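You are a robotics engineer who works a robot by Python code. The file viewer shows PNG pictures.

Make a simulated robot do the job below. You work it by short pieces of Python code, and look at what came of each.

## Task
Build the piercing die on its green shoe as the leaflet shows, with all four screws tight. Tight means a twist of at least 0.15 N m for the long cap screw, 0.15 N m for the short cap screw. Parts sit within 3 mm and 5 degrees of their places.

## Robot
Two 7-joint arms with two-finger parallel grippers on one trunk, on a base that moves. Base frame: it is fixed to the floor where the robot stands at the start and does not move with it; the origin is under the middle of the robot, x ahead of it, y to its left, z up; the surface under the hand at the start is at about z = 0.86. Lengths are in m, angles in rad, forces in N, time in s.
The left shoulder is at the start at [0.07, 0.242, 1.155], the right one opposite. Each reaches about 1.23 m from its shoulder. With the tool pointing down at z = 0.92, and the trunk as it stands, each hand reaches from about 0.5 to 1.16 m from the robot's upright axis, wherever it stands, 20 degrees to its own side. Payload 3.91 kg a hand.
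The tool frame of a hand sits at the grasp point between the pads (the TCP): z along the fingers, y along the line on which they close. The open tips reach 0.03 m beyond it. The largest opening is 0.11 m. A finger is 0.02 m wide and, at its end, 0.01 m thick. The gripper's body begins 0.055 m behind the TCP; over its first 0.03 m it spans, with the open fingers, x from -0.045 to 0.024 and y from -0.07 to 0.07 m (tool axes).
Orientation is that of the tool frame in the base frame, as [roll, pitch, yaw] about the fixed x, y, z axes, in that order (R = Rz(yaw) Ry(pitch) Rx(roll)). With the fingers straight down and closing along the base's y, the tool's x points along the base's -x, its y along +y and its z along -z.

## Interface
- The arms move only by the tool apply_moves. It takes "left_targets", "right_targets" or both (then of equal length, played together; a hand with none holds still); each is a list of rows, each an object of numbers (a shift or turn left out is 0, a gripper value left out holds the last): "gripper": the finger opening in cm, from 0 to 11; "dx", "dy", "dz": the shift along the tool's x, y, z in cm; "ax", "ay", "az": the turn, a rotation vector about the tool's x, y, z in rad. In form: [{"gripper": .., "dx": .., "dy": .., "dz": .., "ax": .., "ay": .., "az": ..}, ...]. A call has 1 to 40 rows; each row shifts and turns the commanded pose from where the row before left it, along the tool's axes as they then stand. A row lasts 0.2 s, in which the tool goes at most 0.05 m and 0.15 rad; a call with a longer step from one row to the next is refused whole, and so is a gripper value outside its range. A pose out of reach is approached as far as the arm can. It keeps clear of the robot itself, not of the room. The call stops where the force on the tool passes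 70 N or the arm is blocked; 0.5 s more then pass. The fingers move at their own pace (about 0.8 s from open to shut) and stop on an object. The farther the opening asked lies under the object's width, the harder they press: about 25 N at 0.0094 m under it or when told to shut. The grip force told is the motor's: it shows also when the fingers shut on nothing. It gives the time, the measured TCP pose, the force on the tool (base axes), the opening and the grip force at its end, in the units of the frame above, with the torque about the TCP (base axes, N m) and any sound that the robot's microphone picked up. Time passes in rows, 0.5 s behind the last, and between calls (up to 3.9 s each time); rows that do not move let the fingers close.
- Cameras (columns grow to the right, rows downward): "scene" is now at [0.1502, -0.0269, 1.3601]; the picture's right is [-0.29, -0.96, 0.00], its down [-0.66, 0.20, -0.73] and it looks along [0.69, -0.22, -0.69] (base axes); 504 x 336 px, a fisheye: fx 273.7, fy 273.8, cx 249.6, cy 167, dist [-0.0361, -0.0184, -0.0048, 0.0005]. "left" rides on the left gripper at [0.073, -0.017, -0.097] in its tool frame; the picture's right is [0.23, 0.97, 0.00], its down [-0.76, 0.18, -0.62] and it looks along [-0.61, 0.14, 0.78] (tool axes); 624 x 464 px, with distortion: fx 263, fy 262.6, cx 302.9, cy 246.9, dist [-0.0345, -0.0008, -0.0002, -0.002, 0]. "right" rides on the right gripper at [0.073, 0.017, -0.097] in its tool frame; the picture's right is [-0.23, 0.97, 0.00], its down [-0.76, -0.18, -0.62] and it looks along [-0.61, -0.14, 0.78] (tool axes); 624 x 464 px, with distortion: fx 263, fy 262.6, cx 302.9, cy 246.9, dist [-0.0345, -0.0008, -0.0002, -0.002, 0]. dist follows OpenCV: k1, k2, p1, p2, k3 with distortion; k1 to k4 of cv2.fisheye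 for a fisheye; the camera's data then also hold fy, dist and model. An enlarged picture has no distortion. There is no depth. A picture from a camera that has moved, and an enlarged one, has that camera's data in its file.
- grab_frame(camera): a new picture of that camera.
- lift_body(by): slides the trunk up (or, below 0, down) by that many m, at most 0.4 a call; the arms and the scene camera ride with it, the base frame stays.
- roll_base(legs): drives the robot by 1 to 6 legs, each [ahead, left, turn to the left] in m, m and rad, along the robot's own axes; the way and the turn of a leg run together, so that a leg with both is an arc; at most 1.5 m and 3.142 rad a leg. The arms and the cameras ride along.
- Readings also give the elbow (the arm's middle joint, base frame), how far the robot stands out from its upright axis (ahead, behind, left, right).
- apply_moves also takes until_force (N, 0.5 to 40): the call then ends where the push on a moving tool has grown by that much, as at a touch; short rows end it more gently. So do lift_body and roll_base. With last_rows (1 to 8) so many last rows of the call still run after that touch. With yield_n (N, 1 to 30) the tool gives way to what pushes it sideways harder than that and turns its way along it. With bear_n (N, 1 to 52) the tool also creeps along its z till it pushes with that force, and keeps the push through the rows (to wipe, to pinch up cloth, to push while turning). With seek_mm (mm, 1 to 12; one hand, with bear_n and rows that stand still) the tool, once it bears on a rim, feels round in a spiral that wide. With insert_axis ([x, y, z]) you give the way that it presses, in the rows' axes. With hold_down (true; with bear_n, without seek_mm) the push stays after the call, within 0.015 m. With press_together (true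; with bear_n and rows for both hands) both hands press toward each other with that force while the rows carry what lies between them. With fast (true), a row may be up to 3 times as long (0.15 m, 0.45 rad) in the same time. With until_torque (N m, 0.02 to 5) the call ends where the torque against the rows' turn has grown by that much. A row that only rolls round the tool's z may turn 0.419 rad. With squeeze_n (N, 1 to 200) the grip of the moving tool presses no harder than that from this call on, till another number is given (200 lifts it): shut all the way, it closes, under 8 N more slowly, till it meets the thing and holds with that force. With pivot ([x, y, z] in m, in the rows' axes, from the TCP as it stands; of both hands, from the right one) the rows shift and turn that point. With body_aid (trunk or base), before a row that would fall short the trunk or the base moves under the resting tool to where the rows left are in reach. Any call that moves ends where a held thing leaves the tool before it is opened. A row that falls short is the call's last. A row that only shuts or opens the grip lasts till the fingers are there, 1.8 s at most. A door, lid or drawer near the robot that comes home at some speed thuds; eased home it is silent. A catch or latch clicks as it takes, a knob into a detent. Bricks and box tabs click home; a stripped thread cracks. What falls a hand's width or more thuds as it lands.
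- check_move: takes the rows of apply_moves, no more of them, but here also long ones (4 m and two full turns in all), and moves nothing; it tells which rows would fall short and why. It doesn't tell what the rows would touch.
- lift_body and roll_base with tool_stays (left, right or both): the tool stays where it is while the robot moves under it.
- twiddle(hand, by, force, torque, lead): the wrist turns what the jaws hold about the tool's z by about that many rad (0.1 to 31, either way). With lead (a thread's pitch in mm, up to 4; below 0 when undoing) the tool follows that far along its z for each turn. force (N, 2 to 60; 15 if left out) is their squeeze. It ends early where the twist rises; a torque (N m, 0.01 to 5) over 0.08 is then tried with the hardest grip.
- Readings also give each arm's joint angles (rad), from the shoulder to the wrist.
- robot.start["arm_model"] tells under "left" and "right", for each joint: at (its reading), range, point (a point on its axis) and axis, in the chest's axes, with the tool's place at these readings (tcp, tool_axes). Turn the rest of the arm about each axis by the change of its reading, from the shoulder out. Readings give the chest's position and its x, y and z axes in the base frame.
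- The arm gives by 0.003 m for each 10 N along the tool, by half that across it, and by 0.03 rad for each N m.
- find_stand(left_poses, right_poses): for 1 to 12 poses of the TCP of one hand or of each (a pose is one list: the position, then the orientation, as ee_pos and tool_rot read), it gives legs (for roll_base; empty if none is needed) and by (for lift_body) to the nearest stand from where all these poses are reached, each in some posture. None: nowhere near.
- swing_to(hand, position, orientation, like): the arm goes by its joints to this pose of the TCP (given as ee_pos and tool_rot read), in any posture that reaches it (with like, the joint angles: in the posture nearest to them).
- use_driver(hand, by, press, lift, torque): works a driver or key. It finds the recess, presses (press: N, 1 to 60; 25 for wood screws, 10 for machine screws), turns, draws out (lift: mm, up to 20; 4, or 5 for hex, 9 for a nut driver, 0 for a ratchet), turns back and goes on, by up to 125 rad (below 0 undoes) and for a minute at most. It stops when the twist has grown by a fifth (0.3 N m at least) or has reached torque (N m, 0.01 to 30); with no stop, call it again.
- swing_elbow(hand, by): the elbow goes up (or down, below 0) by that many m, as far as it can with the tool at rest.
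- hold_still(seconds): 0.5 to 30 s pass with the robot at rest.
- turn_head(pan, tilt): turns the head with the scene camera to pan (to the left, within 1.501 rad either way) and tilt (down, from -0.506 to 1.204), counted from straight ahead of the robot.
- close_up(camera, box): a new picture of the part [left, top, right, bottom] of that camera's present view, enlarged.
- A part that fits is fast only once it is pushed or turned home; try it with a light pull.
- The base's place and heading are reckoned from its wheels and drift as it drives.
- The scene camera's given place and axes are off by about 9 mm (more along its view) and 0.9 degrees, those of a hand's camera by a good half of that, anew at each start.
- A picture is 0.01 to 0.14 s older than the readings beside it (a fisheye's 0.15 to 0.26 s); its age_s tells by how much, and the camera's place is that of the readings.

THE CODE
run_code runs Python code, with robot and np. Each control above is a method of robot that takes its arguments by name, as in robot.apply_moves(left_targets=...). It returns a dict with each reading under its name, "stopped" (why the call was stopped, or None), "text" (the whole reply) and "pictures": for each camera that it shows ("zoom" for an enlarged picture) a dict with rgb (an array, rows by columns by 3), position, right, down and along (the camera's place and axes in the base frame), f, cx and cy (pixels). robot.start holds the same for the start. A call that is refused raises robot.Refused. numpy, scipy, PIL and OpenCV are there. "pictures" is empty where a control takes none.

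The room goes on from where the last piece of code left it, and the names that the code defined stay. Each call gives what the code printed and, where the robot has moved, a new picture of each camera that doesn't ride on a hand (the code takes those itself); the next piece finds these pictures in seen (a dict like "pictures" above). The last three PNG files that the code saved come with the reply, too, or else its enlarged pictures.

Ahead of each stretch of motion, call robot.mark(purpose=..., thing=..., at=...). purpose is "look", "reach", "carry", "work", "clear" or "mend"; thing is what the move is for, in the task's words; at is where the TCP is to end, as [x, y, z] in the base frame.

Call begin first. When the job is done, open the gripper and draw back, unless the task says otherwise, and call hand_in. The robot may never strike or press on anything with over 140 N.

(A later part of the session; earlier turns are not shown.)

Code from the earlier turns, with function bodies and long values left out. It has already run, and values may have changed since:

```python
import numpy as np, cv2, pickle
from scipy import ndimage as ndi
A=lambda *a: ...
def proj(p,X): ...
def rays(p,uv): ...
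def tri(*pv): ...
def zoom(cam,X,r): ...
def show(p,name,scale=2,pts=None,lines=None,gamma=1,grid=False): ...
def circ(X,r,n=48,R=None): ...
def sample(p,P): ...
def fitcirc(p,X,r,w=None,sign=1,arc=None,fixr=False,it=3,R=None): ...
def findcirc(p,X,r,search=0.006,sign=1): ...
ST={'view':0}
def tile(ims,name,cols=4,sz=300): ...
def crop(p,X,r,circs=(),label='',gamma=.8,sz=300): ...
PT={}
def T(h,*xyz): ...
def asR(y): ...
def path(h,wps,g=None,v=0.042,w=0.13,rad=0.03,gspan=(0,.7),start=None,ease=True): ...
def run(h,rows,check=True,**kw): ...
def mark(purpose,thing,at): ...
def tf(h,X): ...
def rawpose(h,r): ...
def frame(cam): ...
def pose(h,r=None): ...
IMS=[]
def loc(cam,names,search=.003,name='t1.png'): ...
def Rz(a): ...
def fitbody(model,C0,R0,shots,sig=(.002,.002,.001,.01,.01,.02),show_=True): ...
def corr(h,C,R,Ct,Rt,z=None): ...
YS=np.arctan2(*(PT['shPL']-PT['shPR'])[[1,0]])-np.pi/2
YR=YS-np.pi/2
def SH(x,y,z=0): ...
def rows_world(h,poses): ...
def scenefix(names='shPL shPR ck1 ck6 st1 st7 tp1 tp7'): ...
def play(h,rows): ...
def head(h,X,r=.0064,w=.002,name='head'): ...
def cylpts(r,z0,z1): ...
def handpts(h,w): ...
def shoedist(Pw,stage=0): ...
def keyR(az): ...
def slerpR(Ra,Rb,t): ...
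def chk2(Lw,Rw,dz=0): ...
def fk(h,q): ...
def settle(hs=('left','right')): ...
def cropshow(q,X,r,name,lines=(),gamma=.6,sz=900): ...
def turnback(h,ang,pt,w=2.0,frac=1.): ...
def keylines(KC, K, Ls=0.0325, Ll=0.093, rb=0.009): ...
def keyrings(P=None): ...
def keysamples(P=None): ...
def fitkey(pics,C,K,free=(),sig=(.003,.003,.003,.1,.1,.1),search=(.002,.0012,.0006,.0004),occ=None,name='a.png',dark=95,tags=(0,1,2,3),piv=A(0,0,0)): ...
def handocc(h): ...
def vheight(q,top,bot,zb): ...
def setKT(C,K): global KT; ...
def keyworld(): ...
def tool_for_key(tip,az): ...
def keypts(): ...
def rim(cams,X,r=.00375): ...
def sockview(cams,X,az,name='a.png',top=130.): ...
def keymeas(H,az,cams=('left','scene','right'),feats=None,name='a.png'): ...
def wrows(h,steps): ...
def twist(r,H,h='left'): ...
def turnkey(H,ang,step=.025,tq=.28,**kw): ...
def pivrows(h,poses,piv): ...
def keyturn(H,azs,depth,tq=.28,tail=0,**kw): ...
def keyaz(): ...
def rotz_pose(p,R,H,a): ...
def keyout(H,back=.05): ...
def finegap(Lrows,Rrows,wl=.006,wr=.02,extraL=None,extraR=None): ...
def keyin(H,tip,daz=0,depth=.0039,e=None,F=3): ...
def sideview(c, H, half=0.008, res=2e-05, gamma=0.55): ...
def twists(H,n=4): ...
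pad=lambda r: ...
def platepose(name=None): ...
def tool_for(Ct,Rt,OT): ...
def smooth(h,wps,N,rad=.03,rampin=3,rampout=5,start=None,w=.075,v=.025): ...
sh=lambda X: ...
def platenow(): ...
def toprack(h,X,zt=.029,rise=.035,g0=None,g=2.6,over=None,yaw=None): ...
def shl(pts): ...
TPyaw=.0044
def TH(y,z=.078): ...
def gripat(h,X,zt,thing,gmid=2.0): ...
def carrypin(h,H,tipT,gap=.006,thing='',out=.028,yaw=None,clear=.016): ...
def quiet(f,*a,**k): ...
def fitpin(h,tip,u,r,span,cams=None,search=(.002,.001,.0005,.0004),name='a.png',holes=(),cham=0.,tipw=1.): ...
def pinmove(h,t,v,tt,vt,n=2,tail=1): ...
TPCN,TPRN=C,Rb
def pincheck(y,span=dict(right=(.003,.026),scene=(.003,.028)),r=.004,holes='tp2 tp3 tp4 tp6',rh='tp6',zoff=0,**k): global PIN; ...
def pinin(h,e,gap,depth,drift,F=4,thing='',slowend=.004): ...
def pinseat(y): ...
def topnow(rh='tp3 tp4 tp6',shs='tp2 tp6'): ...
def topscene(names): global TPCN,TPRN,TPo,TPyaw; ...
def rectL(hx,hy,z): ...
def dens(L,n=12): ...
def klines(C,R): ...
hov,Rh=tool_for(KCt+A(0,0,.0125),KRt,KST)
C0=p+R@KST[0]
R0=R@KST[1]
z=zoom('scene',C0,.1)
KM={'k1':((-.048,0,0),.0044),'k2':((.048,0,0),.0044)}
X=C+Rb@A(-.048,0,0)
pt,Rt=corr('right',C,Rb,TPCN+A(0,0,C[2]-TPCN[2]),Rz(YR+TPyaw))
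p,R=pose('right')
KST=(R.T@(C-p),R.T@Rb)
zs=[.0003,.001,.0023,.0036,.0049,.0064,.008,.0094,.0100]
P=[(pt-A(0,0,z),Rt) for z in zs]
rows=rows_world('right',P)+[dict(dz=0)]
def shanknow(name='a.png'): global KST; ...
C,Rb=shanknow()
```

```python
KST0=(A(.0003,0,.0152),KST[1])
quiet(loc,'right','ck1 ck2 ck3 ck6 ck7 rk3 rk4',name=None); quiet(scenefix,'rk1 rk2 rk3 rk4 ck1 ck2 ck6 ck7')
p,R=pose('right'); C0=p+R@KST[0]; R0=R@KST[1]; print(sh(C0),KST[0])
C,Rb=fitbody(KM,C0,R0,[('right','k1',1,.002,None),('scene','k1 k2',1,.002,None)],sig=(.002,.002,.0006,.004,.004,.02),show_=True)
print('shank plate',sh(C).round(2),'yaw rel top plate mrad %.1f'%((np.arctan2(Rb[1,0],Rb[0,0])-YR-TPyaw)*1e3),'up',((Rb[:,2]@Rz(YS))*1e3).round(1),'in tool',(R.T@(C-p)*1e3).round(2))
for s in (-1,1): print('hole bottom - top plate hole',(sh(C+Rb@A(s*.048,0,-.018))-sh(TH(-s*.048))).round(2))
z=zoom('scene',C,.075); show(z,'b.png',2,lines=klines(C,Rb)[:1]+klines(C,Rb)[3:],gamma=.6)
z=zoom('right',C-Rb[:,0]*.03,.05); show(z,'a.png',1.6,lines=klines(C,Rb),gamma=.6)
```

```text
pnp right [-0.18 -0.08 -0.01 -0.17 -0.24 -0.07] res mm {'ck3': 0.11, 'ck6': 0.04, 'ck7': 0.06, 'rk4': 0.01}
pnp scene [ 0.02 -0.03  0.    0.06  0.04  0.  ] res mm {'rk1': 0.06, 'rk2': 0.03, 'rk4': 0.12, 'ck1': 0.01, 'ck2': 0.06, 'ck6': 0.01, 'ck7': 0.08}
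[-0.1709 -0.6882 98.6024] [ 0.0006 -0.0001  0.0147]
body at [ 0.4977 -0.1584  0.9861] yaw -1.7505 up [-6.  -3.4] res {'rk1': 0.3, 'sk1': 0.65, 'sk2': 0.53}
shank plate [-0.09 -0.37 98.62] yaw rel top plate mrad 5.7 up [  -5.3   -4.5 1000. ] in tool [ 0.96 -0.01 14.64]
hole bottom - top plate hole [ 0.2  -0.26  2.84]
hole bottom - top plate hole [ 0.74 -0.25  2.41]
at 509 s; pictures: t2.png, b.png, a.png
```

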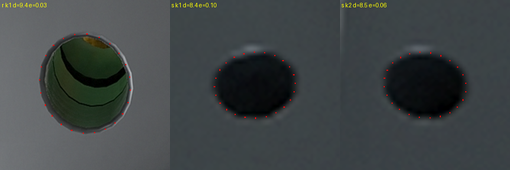

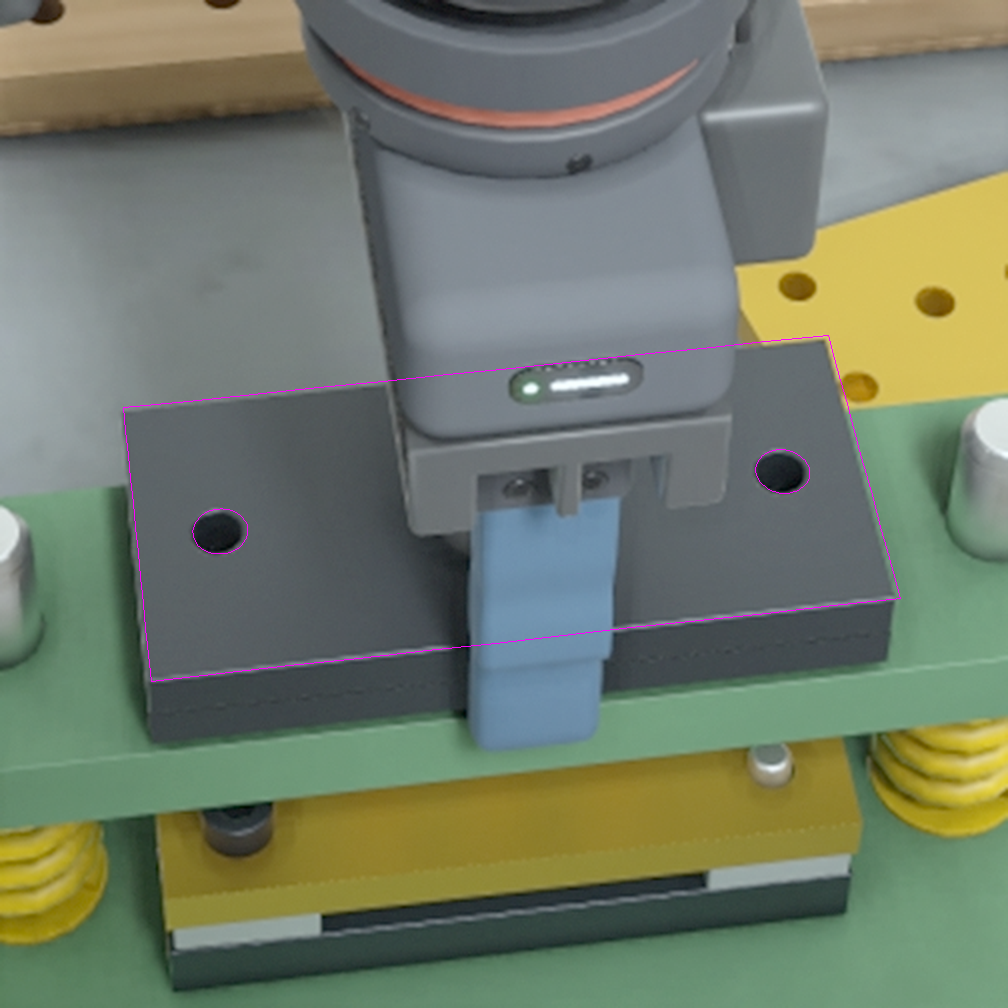

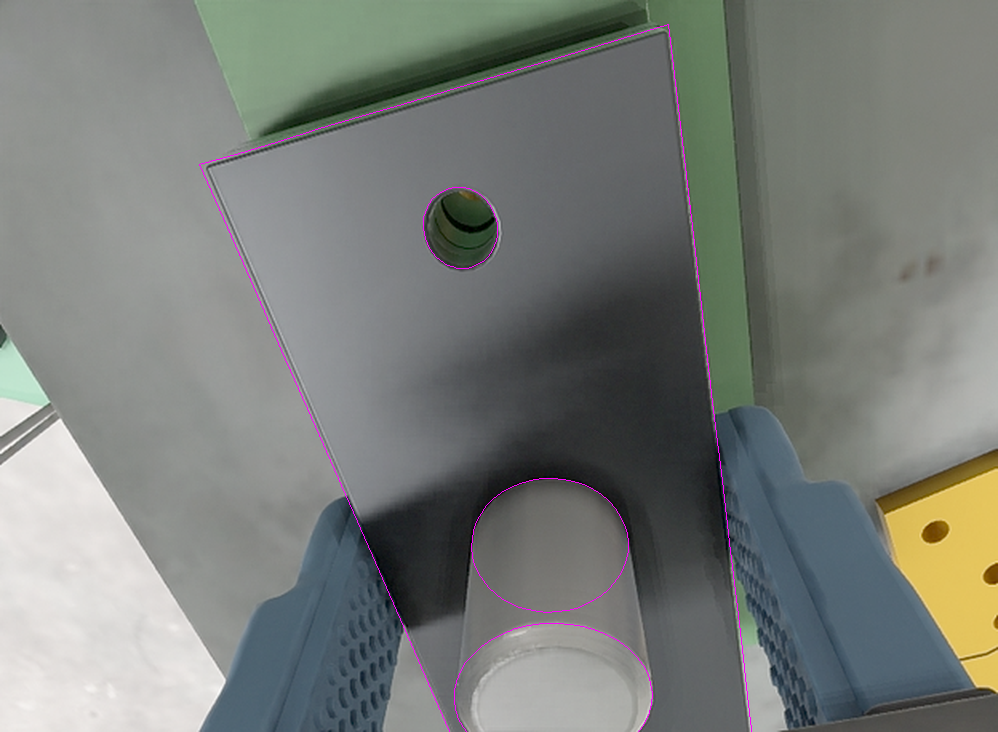

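```python
pv={}
for cam,s in (('right',-1),('scene',-1),('scene',1)):
    X=C0+R0@A(s*.048,0,0); q=zoom(cam,X,.02); o=fitcirc(q,findcirc(q,X,.0044,.002,1),.0044); pv[cam,s]=(q,proj(q,o[0])[0]); c,d=rays(*pv[cam,s])
    print(cam,s,sh(o[0]).round(2),'d %.2f e %.2f'%(o[1]*2e3,o[2]),'ray',(d[0]@Rz(YS)).round(3),'age',q.get('age_s'))
X,e=tri(pv['right',-1],pv['scene',-1]); print(sh(X),e)
print(rawpose('right',ST['last'])[0],pose('right')[0])
```

```text
right -1 [-0.48 47.29 98.66] d 9.38 e 0.03 ray [-0.124 -0.188 -0.974] age 0.038
scene -1 [-0.54 48.23 98.66] d 8.36 e 0.09 ray [ 0.594 -0.027 -0.804] age 0.189
scene 1 [  0.11 -47.81  98.54] d 8.47 e 0.06 ray [ 0.585 -0.174 -0.792] age 0.189
[-0.5323 47.7869 98.8426] [0.46, 0.46]
[ 0.4978 -0.1591  1.    ] [ 0.4976 -0.1593  1.0007]
at 509 s; pictures: 4707_zoom.png, 4709_zoom.png, 4711_zoom.png
```

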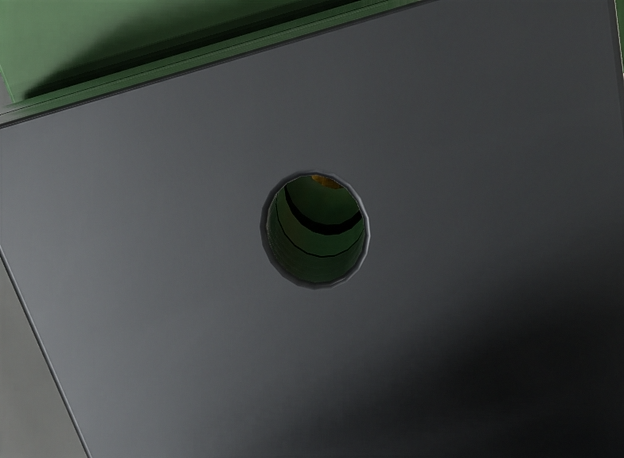

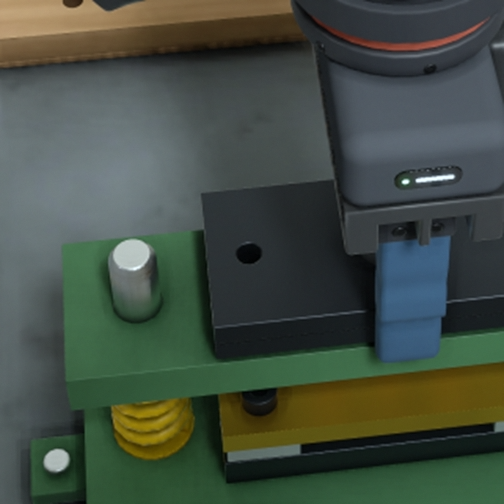

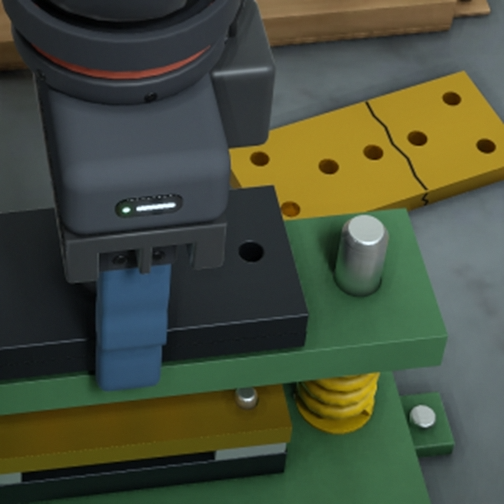

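```python
p,R=pose('right'); piv=TH(.048)
q,R1=rotz_pose(p,R,piv,-.0048)
zs=[.0002,.001,.002,.003,.004,.005,.006,.007]
P=[(q-A(0,0,z),R1) for z in zs]
mark('carry','shank plate',q-A(0,0,.0055))
r=run('right',rows_world('right',P),until_force=7)
def shankscene(z=.096):
    quiet(scenefix,'rk1 rk2 rk3 rk4 ck1 ck2 ck6 ck7'); out=[]
    for y in (.048,-.048):
        X=TH(y,z); q=zoom('scene',X,.02); o=fitcirc(q,findcirc(q,X,.0043,.002,1),.0043); out.append(o[0]); print('scene hole',(sh(o[0])-sh(X)).round(2),'d %.2f e %.2f'%(o[1]*2e3,o[2]))
    return out
shankscene()
quiet(loc,'right','ck1 ck2 ck3 ck6 ck7 rk3 rk4',name=None)
X=TH(.048,.096); o=fitcirc(zoom('right',X,.02),X,.0046); print('right hole',(sh(o[0])-sh(X)).round(2),o[1]*2e3)
p,R=pose('right'); print('plate centre by hand',sh(p+R@KST[0]))
im1=cropshow(zoom('right',X,.015),X,.009,None,[circ(TH(.048),.0043)],sz=700)[0]
im2=cropshow(zoom('scene',TH(0,.09),.11),TH(0,.09),.11,None,[],sz=700)[0]; tile([im1,im2],'a.png',2,700)
```

```text
R p=[ 0.4978 -0.1594  0.9983] yaw=-1.7626 lean=(-0.0004,-0.0050) F=[0.5, -0.5, -9.5] M=[-0.02, 0.01, 0.02] w=0.0560 gf=25.4 q=[ 1.23  0.92 -1.44  2.42 -1.82  1.63  0.1 ]
  t=510.9 stopped=stopped in row 7 (right hand): the force on the tool changed by as much as was asked; the commanded pose now lies on the row's line, as far along as the tool got {"right joints allow a turn about the tool's z of": [2.967, -3.142], 'stopped in row 7 (right hand)': "the force on the tool changed by as much as was asked; the commanded pose now lies on the row's line, as far along as the tool got"}
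pnp scene [ 0.01 -0.05  0.    0.09  0.02  0.  ] res mm {'rk1': 0.04, 'rk2': 0.02, 'rk4': 0.09, 'ck1': 0.02, 'ck2': 0.06, 'ck6': 0.04, 'ck7': 0.05}
scene hole [ 0.22 -0.18  0.  ] d 8.40 e 0.09
scene hole [-0.36 -0.18  0.  ] d 8.39 e 0.08
pnp right [ 0.19 -0.57  0.45  0.83 -0.4  -0.44] res mm {'ck3': 0.06, 'ck6': 0.08, 'ck7': 0.05, 'rk4': 0.12}
right hole [ 0.22 -0.36  0.  ] 9.428494108213773
plate centre by hand [-0.4321 -0.3184 96.2718]
at 511 s; pictures: scene, a.png
```

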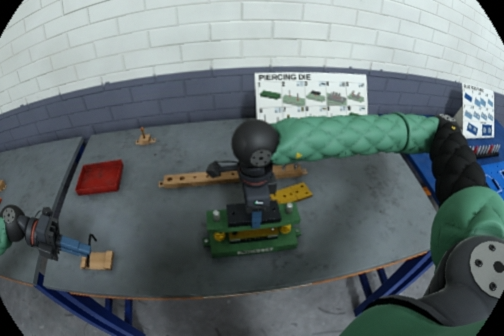

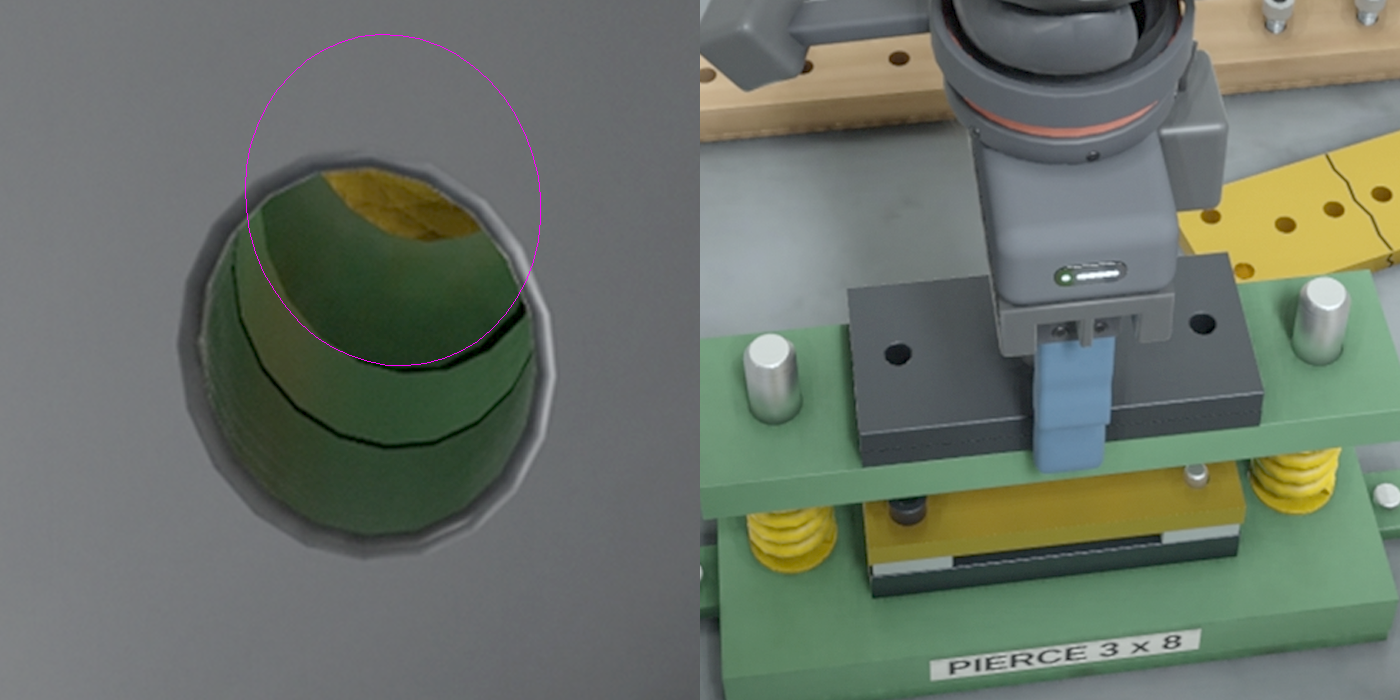

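```python
p,R=pose('right'); q,R1=rotz_pose(p,R,TH(0),.0045); q=q+Rz(YS)@A(.00005,.0002,0)
P=[(q,R1),(q,R1),(q-A(0,0,.001),R1),(q-A(0,0,.0022),R1),(q-A(0,0,.0032),R1)]
mark('carry','shank plate',P[-1][0])
r=run('right',rows_world('right',P)+[dict(dz=0)]*2)
def shanklook():
    shankscene()
    quiet(loc,'right','ck1 ck2 ck3 ck6 ck7 rk3 rk4',name=None)
    X=TH(.048,.096); o=fitcirc(zoom('right',X,.02),X,.0046); print('right hole',(sh(o[0])-sh(X)).round(2),o[1]*2e3)
    p,R=pose('right'); print('plate centre by hand',sh(p+R@KST[0]))
    im1=cropshow(zoom('right',X,.015),X,.009,None,[circ(TH(.048),.0043)],sz=700)[0]
    im2=cropshow(zoom('scene',TH(0,.09),.11),TH(0,.09),.11,None,[],sz=700)[0]; tile([im1,im2],'a.png',2,700)
shanklook()
```

```text
R p=[ 0.4981 -0.1591  0.9983] yaw=-1.7636 lean=(-0.0008,-0.0070) F=[0.3, -0.8, -3.4] M=[0.17, -0.05, 0.1] w=0.0560 gf=24.9 q=[ 1.23  0.92 -1.44  2.42 -1.82  1.63  0.1 ]
  t=512.3 stopped=None {'left_mean force': [0.16, 0.27, -0.12], 'right_mean force': [0.14, -0.65, -3.37], "right joints allow a turn about the tool's z of": [2.967, -3.142]}
pnp scene [ 0.02 -0.05  0.    0.1   0.04  0.  ] res mm {'rk1': 0.08, 'rk2': 0.02, 'rk4': 0.13, 'ck1': 0.02, 'ck2': 0.1, 'ck6': 0.08, 'ck7': 0.0}
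scene hole [0.43 0.08 0.  ] d 8.38 e 0.07
scene hole [-0.27  0.09  0.  ] d 8.40 e 0.09
pnp right [ 0.16 -0.63  0.43  1.01 -0.35 -0.66] res mm {'ck3': 0.07, 'ck6': 0.07, 'ck7': 0.05, 'rk4': 0.11}
right hole [0.44 0.02 0.  ] 9.416359783558836
plate centre by hand [-0.2206  0.0865 96.2899]
at 512 s; pictures: scene, a.png
```

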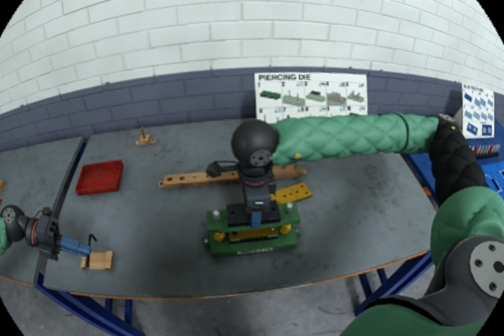

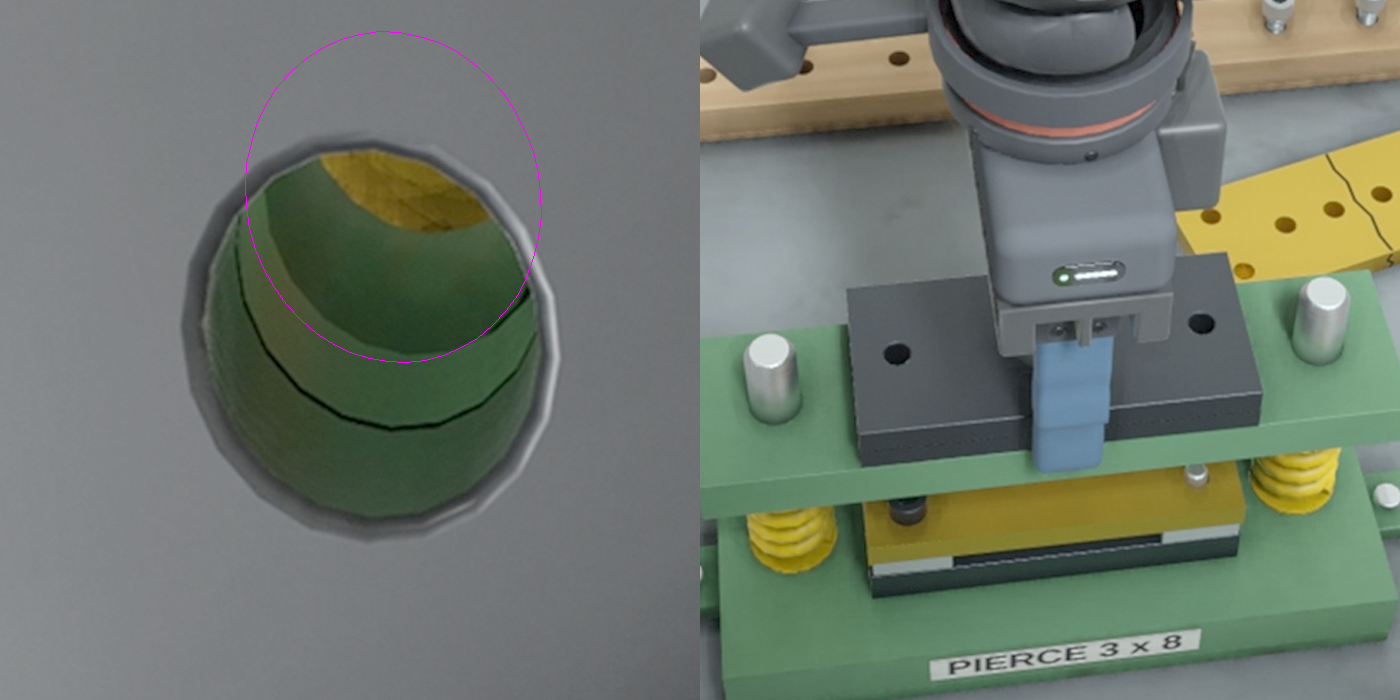

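```python
X=PT['hS1'].copy()
p,R=pose('right'); tgt=X+A(0,0,.0275+.006); u=tgt-p; u[2]=0; u/=np.linalg.norm(u)
rows=[dict(gripper=7.0)]+path('right',[(p+A(0,0,.072),None),(A(*(tgt-u*.035)[:2],tgt[2]+.05),YR),(tgt,YR)],g=2.6,rad=[.016,.03],gspan=(.5,1))
w=.056; ds=[]
for (q,S),r_ in zip(play('right',rows)[1:],rows):
    w=r_.get('gripper',w*100)/100; d=shoedist(q+np.vstack(list(handpts('right',w).values()))@S.T,2); ds.append((round(d[0]*1000),d[1],w))
print(ds); print(robot.check_move(right_targets=rows)['text'])
```

```text
[(7, 'shp', 0.07), (9, 'shp', 0.07), (23, 'shank', 0.07), (5, 'shank', 0.07), (16, 'shank', 0.07), (24, 'shp', 0.07), (70, 'shp', 0.026000000000000002), (97, 'shp', 0.026000000000000002), (97, 'table', 0.026000000000000002), (73, 'table', 0.026000000000000002), (51, 'table', 0.026000000000000002), (41, 'table', 0.026000000000000002)]
every row is in reach
at 512 s; pictures: scene
```

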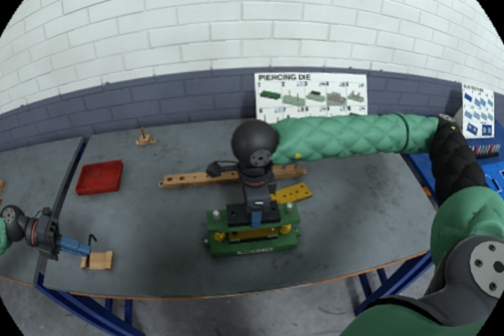

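```python
def clearance(h,rows,w0,stage=2,extra=None,sub=4):
    PL=play(h,rows); w=w0; out=[]
    for (a,Ra),(b,Rb_),r_ in zip(PL[:-1],PL[1:],rows):
        w=r_.get('gripper',w*100)/100; P=np.vstack(list(handpts(h,w).values())+([extra] if extra is not None else []))
        d=min((shoedist(a+(b-a)*t+P@slerpR(Ra,Rb_,t).T,stage) for t in np.linspace(0,1,sub+1)[1:]),key=lambda x:x[0]); out.append((round(d[0]*1000),d[1]))
    return out
rows=[dict(gripper=7.0)]+path('right',[(p+A(0,0,.082),None),(p+u*.09+A(0,0,.066),None),(A(*(tgt-u*.025)[:2],tgt[2]+.04),YR),(tgt,YR)],g=2.6,rad=[.018,.04,.025],gspan=(.55,1))
cl=clearance('right',rows,.056); print(cl)
if min(c[0] for c in cl[2:])>=12:
    mark('clear','shank plate',p+A(0,0,.07)); 
    mark('reach','short cap screw',tgt); r=run('right',rows+[dict(dz=0)])
    quiet(loc,'right','ck1 ck2 ck3 ck6 ck7 rk3 rk4 rk5 rk6',name=None); Xh=head('right',PT['hS1']); print(tf('right',Xh)*1000)
    shankscene(); 
    tile(IMS[-1:]+[cropshow(zoom('scene',TH(0,.09),.12),TH(0,.09),.12,None,[],sz=700)[0]],'a.png',2,700); IMS.clear()
```

```text
[(7, 'shp'), (7, 'shp'), (19, 'shp'), (18, 'shank'), (19, 'shank'), (27, 'shank'), (43, 'shp'), (81, 'shp'), (100, 'table'), (75, 'table'), (51, 'table'), (41, 'table')]
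R p=[ 0.6982 -0.3314  0.9268] yaw=-1.7526 lean=(-0.0021,-0.0027) F=[-0.3, 0.4, -0.4] M=[0.0, -0.01, 0.0] w=0.0264 gf=0.1 q=[ 1.19  1.05 -1.42  1.94 -1.82  1.47 -0.5 ]
  t=516.2 stopped=None {"right joints allow a turn about the tool's z of": [3.491, -2.443]}
pnp right [ 0.87  0.26  0.54 -0.11 -1.33  2.31] res mm {'ck1': 0.01, 'ck2': 0.05, 'ck3': 0.05, 'ck6': 0.07, 'ck7': 0.06, 'rk6': 0.11}
right  head     [ 0.6993 -0.3326  0.8965] d=12.89 e=0.033 vs PT 
right  head     [ 0.6993 -0.3326  0.8965] d=12.86 e=0.036 vs PT 
[-0.4482  0.4875 30.5766]
pnp scene [ 0.01 -0.04  0.02  0.07  0.01 -0.01] res mm {'rk1': 0.15, 'rk2': 0.1, 'rk3': 0.04, 'rk4': 0.07, 'ck1': 0.06, 'ck2': 0.01, 'ck6': 0.14, 'ck7': 0.09}
scene hole [-0.08  0.42  0.  ] d 8.39 e 0.12
scene hole [-0.67  0.37  0.  ] d 8.43 e 0.08
at 516 s; pictures: scene, a.png
```

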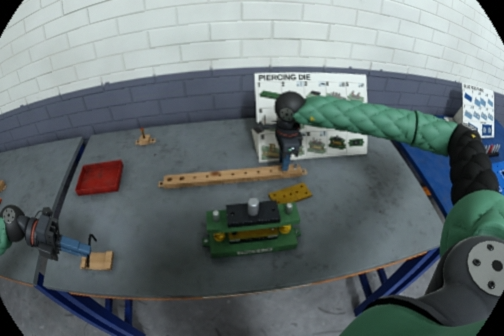

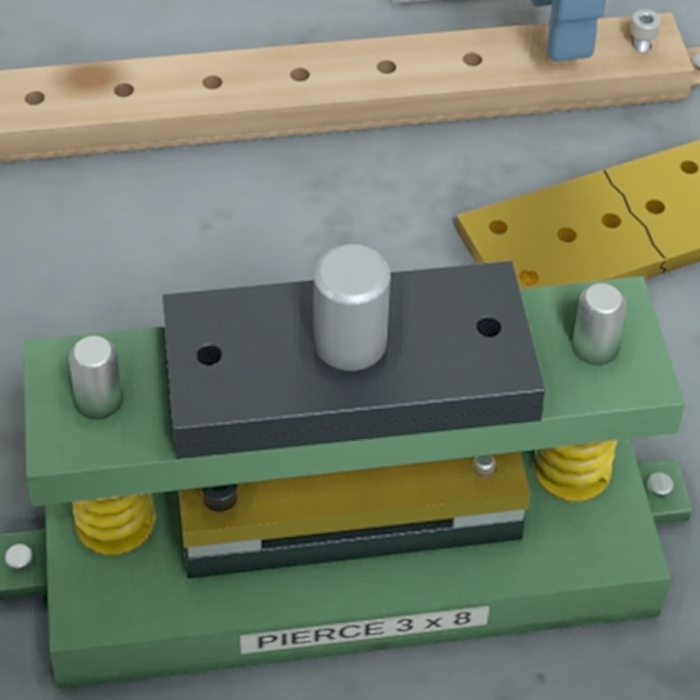

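```python
r=gripat('right',Xh,.0232,'short cap screw')
quiet(loc,'right','ck1 ck2 ck3 ck6 ck7 rk3 rk4 rk5 rk6',name=None); Xg=head('right',Xh); t=tf('right',Xg); print(t*1000)
def edgeoff(q,P,N,sr=.0015,col=True):
    """offsets (m, along the level normals N) of the picture's edge from the points P"""
    s=np.linspace(-sr,sr,61); V=sample(q,P[:,None,:]+N[:,None,:]*s[None,:,None]); V=np.nanmean(V,0)
    g=np.linalg.norm(np.gradient(ndi.gaussian_filter1d(V,1.5,axis=0),axis=0),axis=1); k=g[1:-1].argmax()+1
    dk=.5*(g[k-1]-g[k+1])/(g[k-1]-2*g[k]+g[k+1]-1e-9); return s[k]+dk*(s[1]-s[0])
def edges(cam,segs,sr=.0015):
    out={}
    for n,(a,b,nn) in segs.items():
        a,b=SH(*(np.array(a)/1e3)),SH(*(np.array(b)/1e3)); q=zoom(cam,(a+b)/2,.035); P=np.linspace(a,b,40); N=np.tile(Rz(YS)@A(*nn,0),(40,1))
        out[n]=round(edgeoff(q,P,N,sr)*1e3,2)
    return out
SEG={'tpBackL':((28,70,78),(28,106,78),(1,0)),'tpBackR':((28,-80,78),(28,-108,78),(1,0)),'tpFrontL':((-28,68,78),(-28,106,78),(1,0)),'tpFrontR':((-28,-68,78),(-28,-106,78),(1,0)),
     'tpEndL':((-22,111,78),(22,111,78),(0,1)),'tpEndR':((-22,-111,78),(22,-111,78),(0,1)),
     'spBackL':((28,30,96),(28,58,96),(1,0)),'spBackR':((28,-25,96),(28,-45,96),(1,0)),'spFrontL':((-28,30,96),(-28,58,96),(1,0)),'spFrontR':((-28,-30,96),(-28,-58,96),(1,0)),
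     'spEndL':((-22,62,96),(10,62,96),(0,1)),'spEndR':((-22,-62,96),(10,-62,96),(0,1)),
     'jointL':((-28,30,78),(-28,58,78),(1,0)),'jointR':((-28,-30,78),(-28,-58,78),(1,0))}
quiet(scenefix,'rk1 rk2 rk3 rk4 ck1 ck2 ck6 ck7'); print(edges('scene',SEG,.002))
ims=[cropshow(zoom('scene',SH(-.02,y,.085),.03),SH(-.02,y,.085),.03,None,[],sz=700,gamma=.7)[0] for y in (.055,-.055)]; tile(ims,'a.png',2,700)
```

```text
R p=[ 0.6988 -0.3322  0.9204] yaw=-1.7516 lean=(-0.0020,0.0034) F=[-0.1, 0.4, -0.1] M=[0.0, 0.02, -0.01] w=0.0122 gf=25.3 q=[ 1.18  1.05 -1.42  1.94 -1.82  1.46 -0.5 ]
  t=517.3 stopped=None {'left_mean force': [-0.06, 0.1, -0.39], 'right_mean force': [-0.21, 0.1, 0.09], "right joints allow a turn about the tool's z of": [3.491, -2.443]}
pnp right [ 0.6   0.18  0.34  0.51 -1.8   1.87] res mm {'ck1': 0.06, 'ck2': 0.02, 'ck3': 0.03, 'ck6': 0.08, 'ck7': 0.05, 'rk6': 0.09}
right  head     [ 0.6984 -0.3328  0.8965] d=12.37 e=0.205 vs PT 
right  head     [ 0.6984 -0.3328  0.8965] d=12.32 e=0.193 vs PT 
[ 0.3473 -0.5438 23.8058]
pnp scene [-0.02 -0.05 -0.    0.09 -0.03  0.  ] res mm {'rk1': 0.1, 'rk2': 0.14, 'rk3': 0.1, 'rk4': 0.06, 'ck1': 0.01, 'ck2': 0.08, 'ck6': 0.08}
{'tpBackL': np.float64(-0.96), 'tpBackR': np.float64(-0.33), 'tpFrontL': np.float64(-0.89), 'tpFrontR': np.float64(-0.41), 'tpEndL': np.float64(0.82), 'tpEndR': np.float64(-0.9), 'spBackL': np.float64(-0.93), 'spBackR': np.float64(-1.23), 'spFrontL': np.float64(-0.66), 'spFrontR': np.float64(-1.0), 'spEndL': np.float64(0.5), 'spEndR': np.float64(0.62), 'jointL': np.float64(-0.25), 'jointR': np.float64(-0.67)}
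at 517 s; pictures: scene, a.png
```

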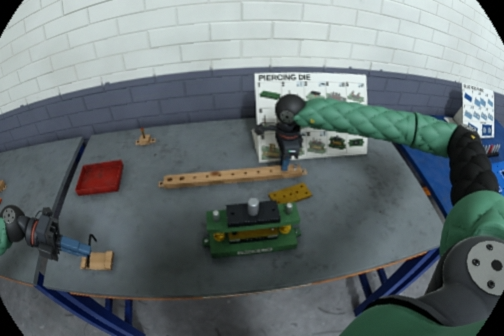

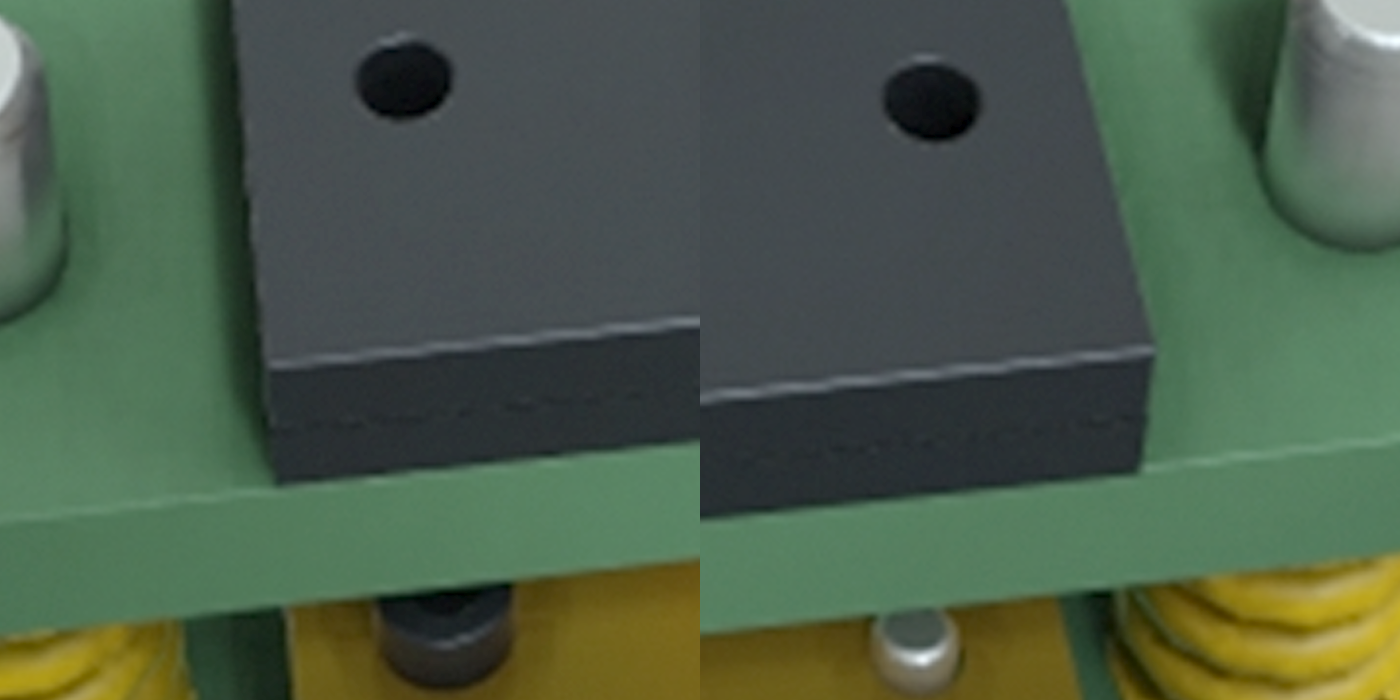

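```python
p,R=pose('right'); tipW=A(Xh[0],Xh[1],.8965-.033); PIN=(A(t[0]*0+tf('right',Xh)[0],0,.0238+.033),A(0,0,-1.)); print(PIN)
HK=[SH(-.0011,-.0476,.0957),SH(-.0007,.0484,.0957)]
rows,hov=carrypin('right',HK[0],PIN[0],gap=.005,thing='short cap screw',out=.028,clear=.02)
scr=np.vstack([cylpts(.004,.03,.057)])
print(clearance('right',rows,.012,extra=scr))
r=run('right',rows+[dict(dz=0)]*2)
def screwcheck(y,span=dict(right=(.002,.02),scene=(.002,.02))):
    global PIN
    quiet(loc,'right','ck1 ck2 ck3 ck6 ck7 rk3 rk4',name=None); quiet(scenefix,'rk1 rk2 rk3 rk4 ck1 ck2 ck6 ck7')
    p,R=pose('right'); H=HK[0] if y<0 else HK[1]
    t,v=fitpin('right',p+R@PIN[0],R@PIN[1],.0039,span,holes=[(H,.0044)],cham=.0006); PIN=(R.T@(t-p),R.T@v)
    print('tip',sh(t).round(2),'tip - hole (shoe axes)',(sh(t)-sh(H)).round(2)); return t,v,H
t,v,H=screwcheck(-1)
f=frame('right'); show(f,'b.png',1.6,gamma=.6)
```

```text
(array([0.0007, 0.    , 0.0568]), array([ 0.,  0., -1.]))
[(10, 'table'), (34, 'table'), (69, 'table'), (96, 'table'), (97, 'shp'), (67, 'shp'), (41, 'shp'), (18, 'shp'), (9, 'shp'), (4, 'shp')]
R p=[ 0.4885 -0.2024  1.0439] yaw=-1.7636 lean=(0.0014,-0.0013) F=[-0.5, 0.3, -0.3] M=[0.0, -0.02, 0.01] w=0.0122 gf=24.9 q=[ 1.28  1.04 -1.38  2.47 -1.72  1.65  0.03]
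  t=519.8 stopped=None {'left_mean force': [-0.06, -0.16, -0.59], 'right_mean force': [-0.18, 0.22, 0.02], "right joints allow a turn about the tool's z of": [2.967, -2.967]}
pnp right [ 0.22  0.22  0.09 -0.41  0.29  0.54] res mm {'ck1': 0.04, 'ck2': 0.05, 'ck3': 0.05, 'ck6': 0.04, 'ck7': 0.04}
pnp scene [ 0.02 -0.04  0.    0.08  0.03  0.  ] res mm {'rk1': 0.07, 'rk2': 0.04, 'rk3': 0.1, 'rk4': 0.11, 'ck1': 0.04, 'ck2': 0.05}
pin: tilt (shoe axes, top leans) mrad [-20.   12.2] tip in tool [ 0.33  0.35 55.31] n [58, 45] med [0.34, 0.42]
tip [ -0.38 -45.76 101.75] tip - hole (shoe axes) [0.72 1.84 6.05]
at 520 s; pictures: scene, a.png, b.png
```

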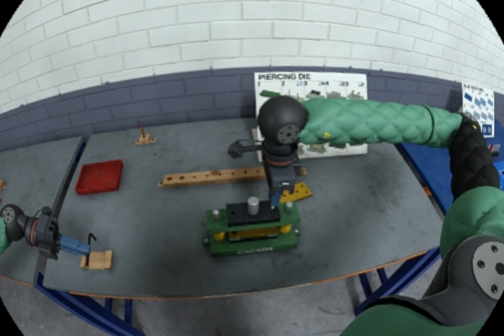

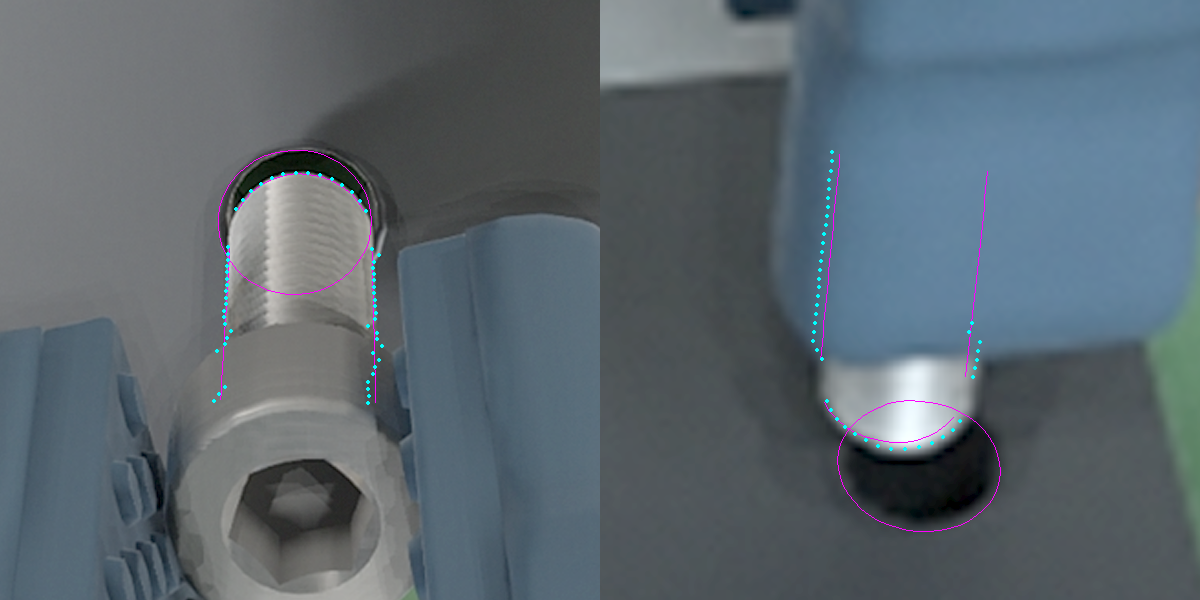

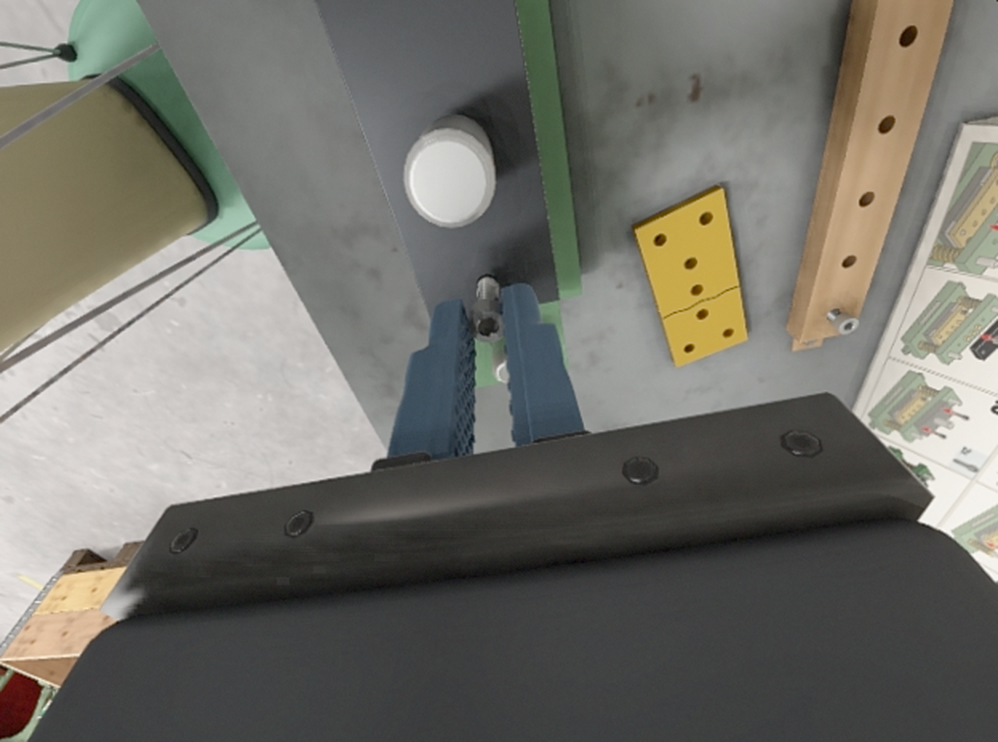

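```python
H=HK[0]
qr=zoom('right',H,.015); qs=zoom('scene',H,.02)
# hole arcs (base angles): right camera sees the +y side, scene sees the front side
o1=fitcirc(qr,H+Rz(YS)@A(.0004,0,0),.0047,w=.0006,sign=0,arc=(np.degrees(YS)+10,np.degrees(YS)+170),fixr=True); print('right',sh(o1[0]).round(2),o1[1:])
o2=fitcirc(qs,H,.0042,w=.001,sign=1,arc=(np.degrees(YS)+100,np.degrees(YS)+290),fixr=True); print('scene',sh(o2[0]).round(2),o2[1:])
X,e=tri((qr,proj(qr,o1[0])[0]),(qs,proj(qs,o2[0])[0])); print('hole',sh(X).round(2),e)
S_=SH(-.0009,.0004,.1317); pv=[]
for c in ('right','scene'):
    q=zoom(c,S_,.025); o=fitcirc(q,S_,.0107,w=.0012,sign=-1); pv.append((q,proj(q,o[0])[0])); print(c,sh(o[0]).round(2),o[1]*2e3,o[2]); IMS.append(crop(q,o[0],.016,[circ(o[0],o[1],24)]))
X2,e=tri(*pv); print('shank top',sh(X2).round(2),e)
IMS+= [crop(qr,H,.009,[circ(o1[0],o1[1],24)],gamma=.5),crop(qs,H,.009,[circ(o2[0],o2[1],24)],gamma=.5)]; tile(IMS,'b.png',4,380); IMS.clear()
p,R=pose('right'); PIN=(A(0.0005,0,.0565),A(0,0,-1.))
t,v=fitpin('right',p+R@PIN[0],R@PIN[1],.004,dict(right=(.002,.012),scene=(.0012,.0045)),holes=[(X,.0044)],cham=.0006); print(sh(t).round(2),(sh(t)-sh(X)).round(2))
```

```text
right [ -0.65 -48.05  95.7 ] (0.0047, 0.08052899299938998)
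scene [ -0.69 -47.74  95.7 ] (0.0042, 0.09595133695749469)
hole [ -0.68 -47.86  95.78] [0.14, 0.14]
right [ -1.18  -0.27 131.7 ] 20.67629530585741 0.08821129589453136
scene [ -0.38   0.76 131.7 ] 24.174084751255656 0.13772787916068552
shank top [ -1.08   0.41 132.7 ] [0.48, 0.48]
pin: tilt (shoe axes, top leans) mrad [-19.7  -1.4] tip in tool [ 0.15  0.3  55.66] n [62, 62] med [0.3, 0.96]
[ -0.43 -45.94 101.4 ] [0.24 1.93 5.61]
at 520 s; pictures: b.png, a.png
```

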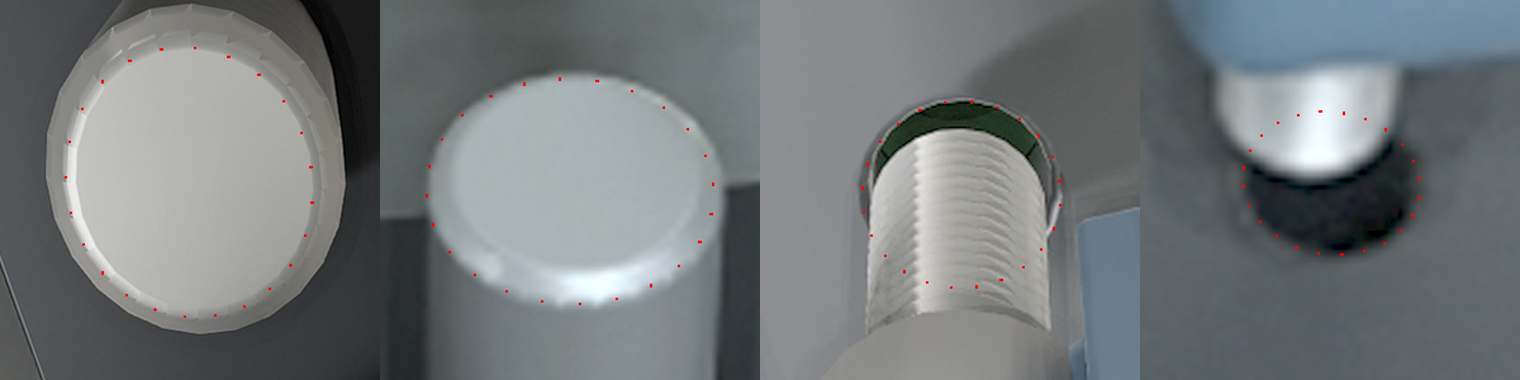

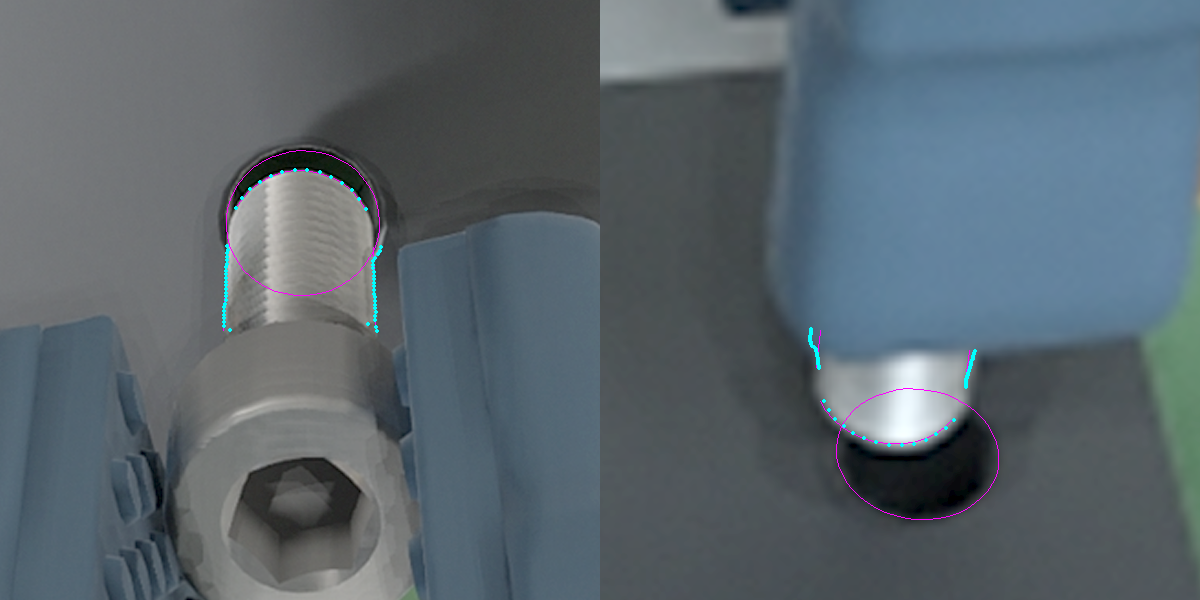

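```python
HK[0]=X.copy(); p,R=pose('right'); PIN=(R.T@(t-p),R.T@v)
e=X-t; e[2]=0; gap=t[2]-X[2]
r=pinin('right',e,gap,.022,Rz(YS)@A(.0002,-.0002,0),F=4,thing='short cap screw',slowend=.006)
def screwdepth(H,name='a.png'):
    quiet(loc,'right','ck1 ck2 ck3 ck6 ck7 rk3 rk4',name=None); p,R=pose('right'); print('tip - hole (by hand)',(sh(p+R@PIN[0])-sh(H)).round(2))
    X=T('right',0,0,.03); a=cropshow(zoom('right',X,.025),X,.02,None,[circ(H,.0044)],sz=700)[0]
    b=cropshow(zoom('scene',H,.04),H,.04,None,[],sz=700)[0]; tile([a,b],name,2,700)
screwdepth(HK[0])
```

```text
R p=[ 0.4878 -0.2053  1.0201] yaw=-1.7636 lean=(0.0033,-0.0017) F=[2.2, -1.8, -1.1] M=[0.0, -0.04, -0.03] w=0.0122 gf=25.2 q=[ 1.24  1.04 -1.4   2.46 -1.77  1.62  0.02]
  t=522.9 stopped=stopped in row 13 (right hand): the force on the tool changed by as much as was asked; the commanded pose now lies on the row's line, as far along as the tool got {"right joints allow a turn about the tool's z of": [2.967, -2.967], 'stopped in row 13 (right hand)': "the force on the tool changed by as much as was asked; the commanded pose now lies on the row's line, as far along as the tool got"}
pnp right [ 0.22 -0.57 -0.12  1.76  0.28 -0.48] res mm {'ck1': 0.02, 'ck2': 0.07, 'ck3': 0.07, 'ck6': 0.04, 'ck7': 0.06}
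tip - hole (by hand) [  0.71  -0.05 -18.49]
at 523 s; pictures: scene, a.png
```

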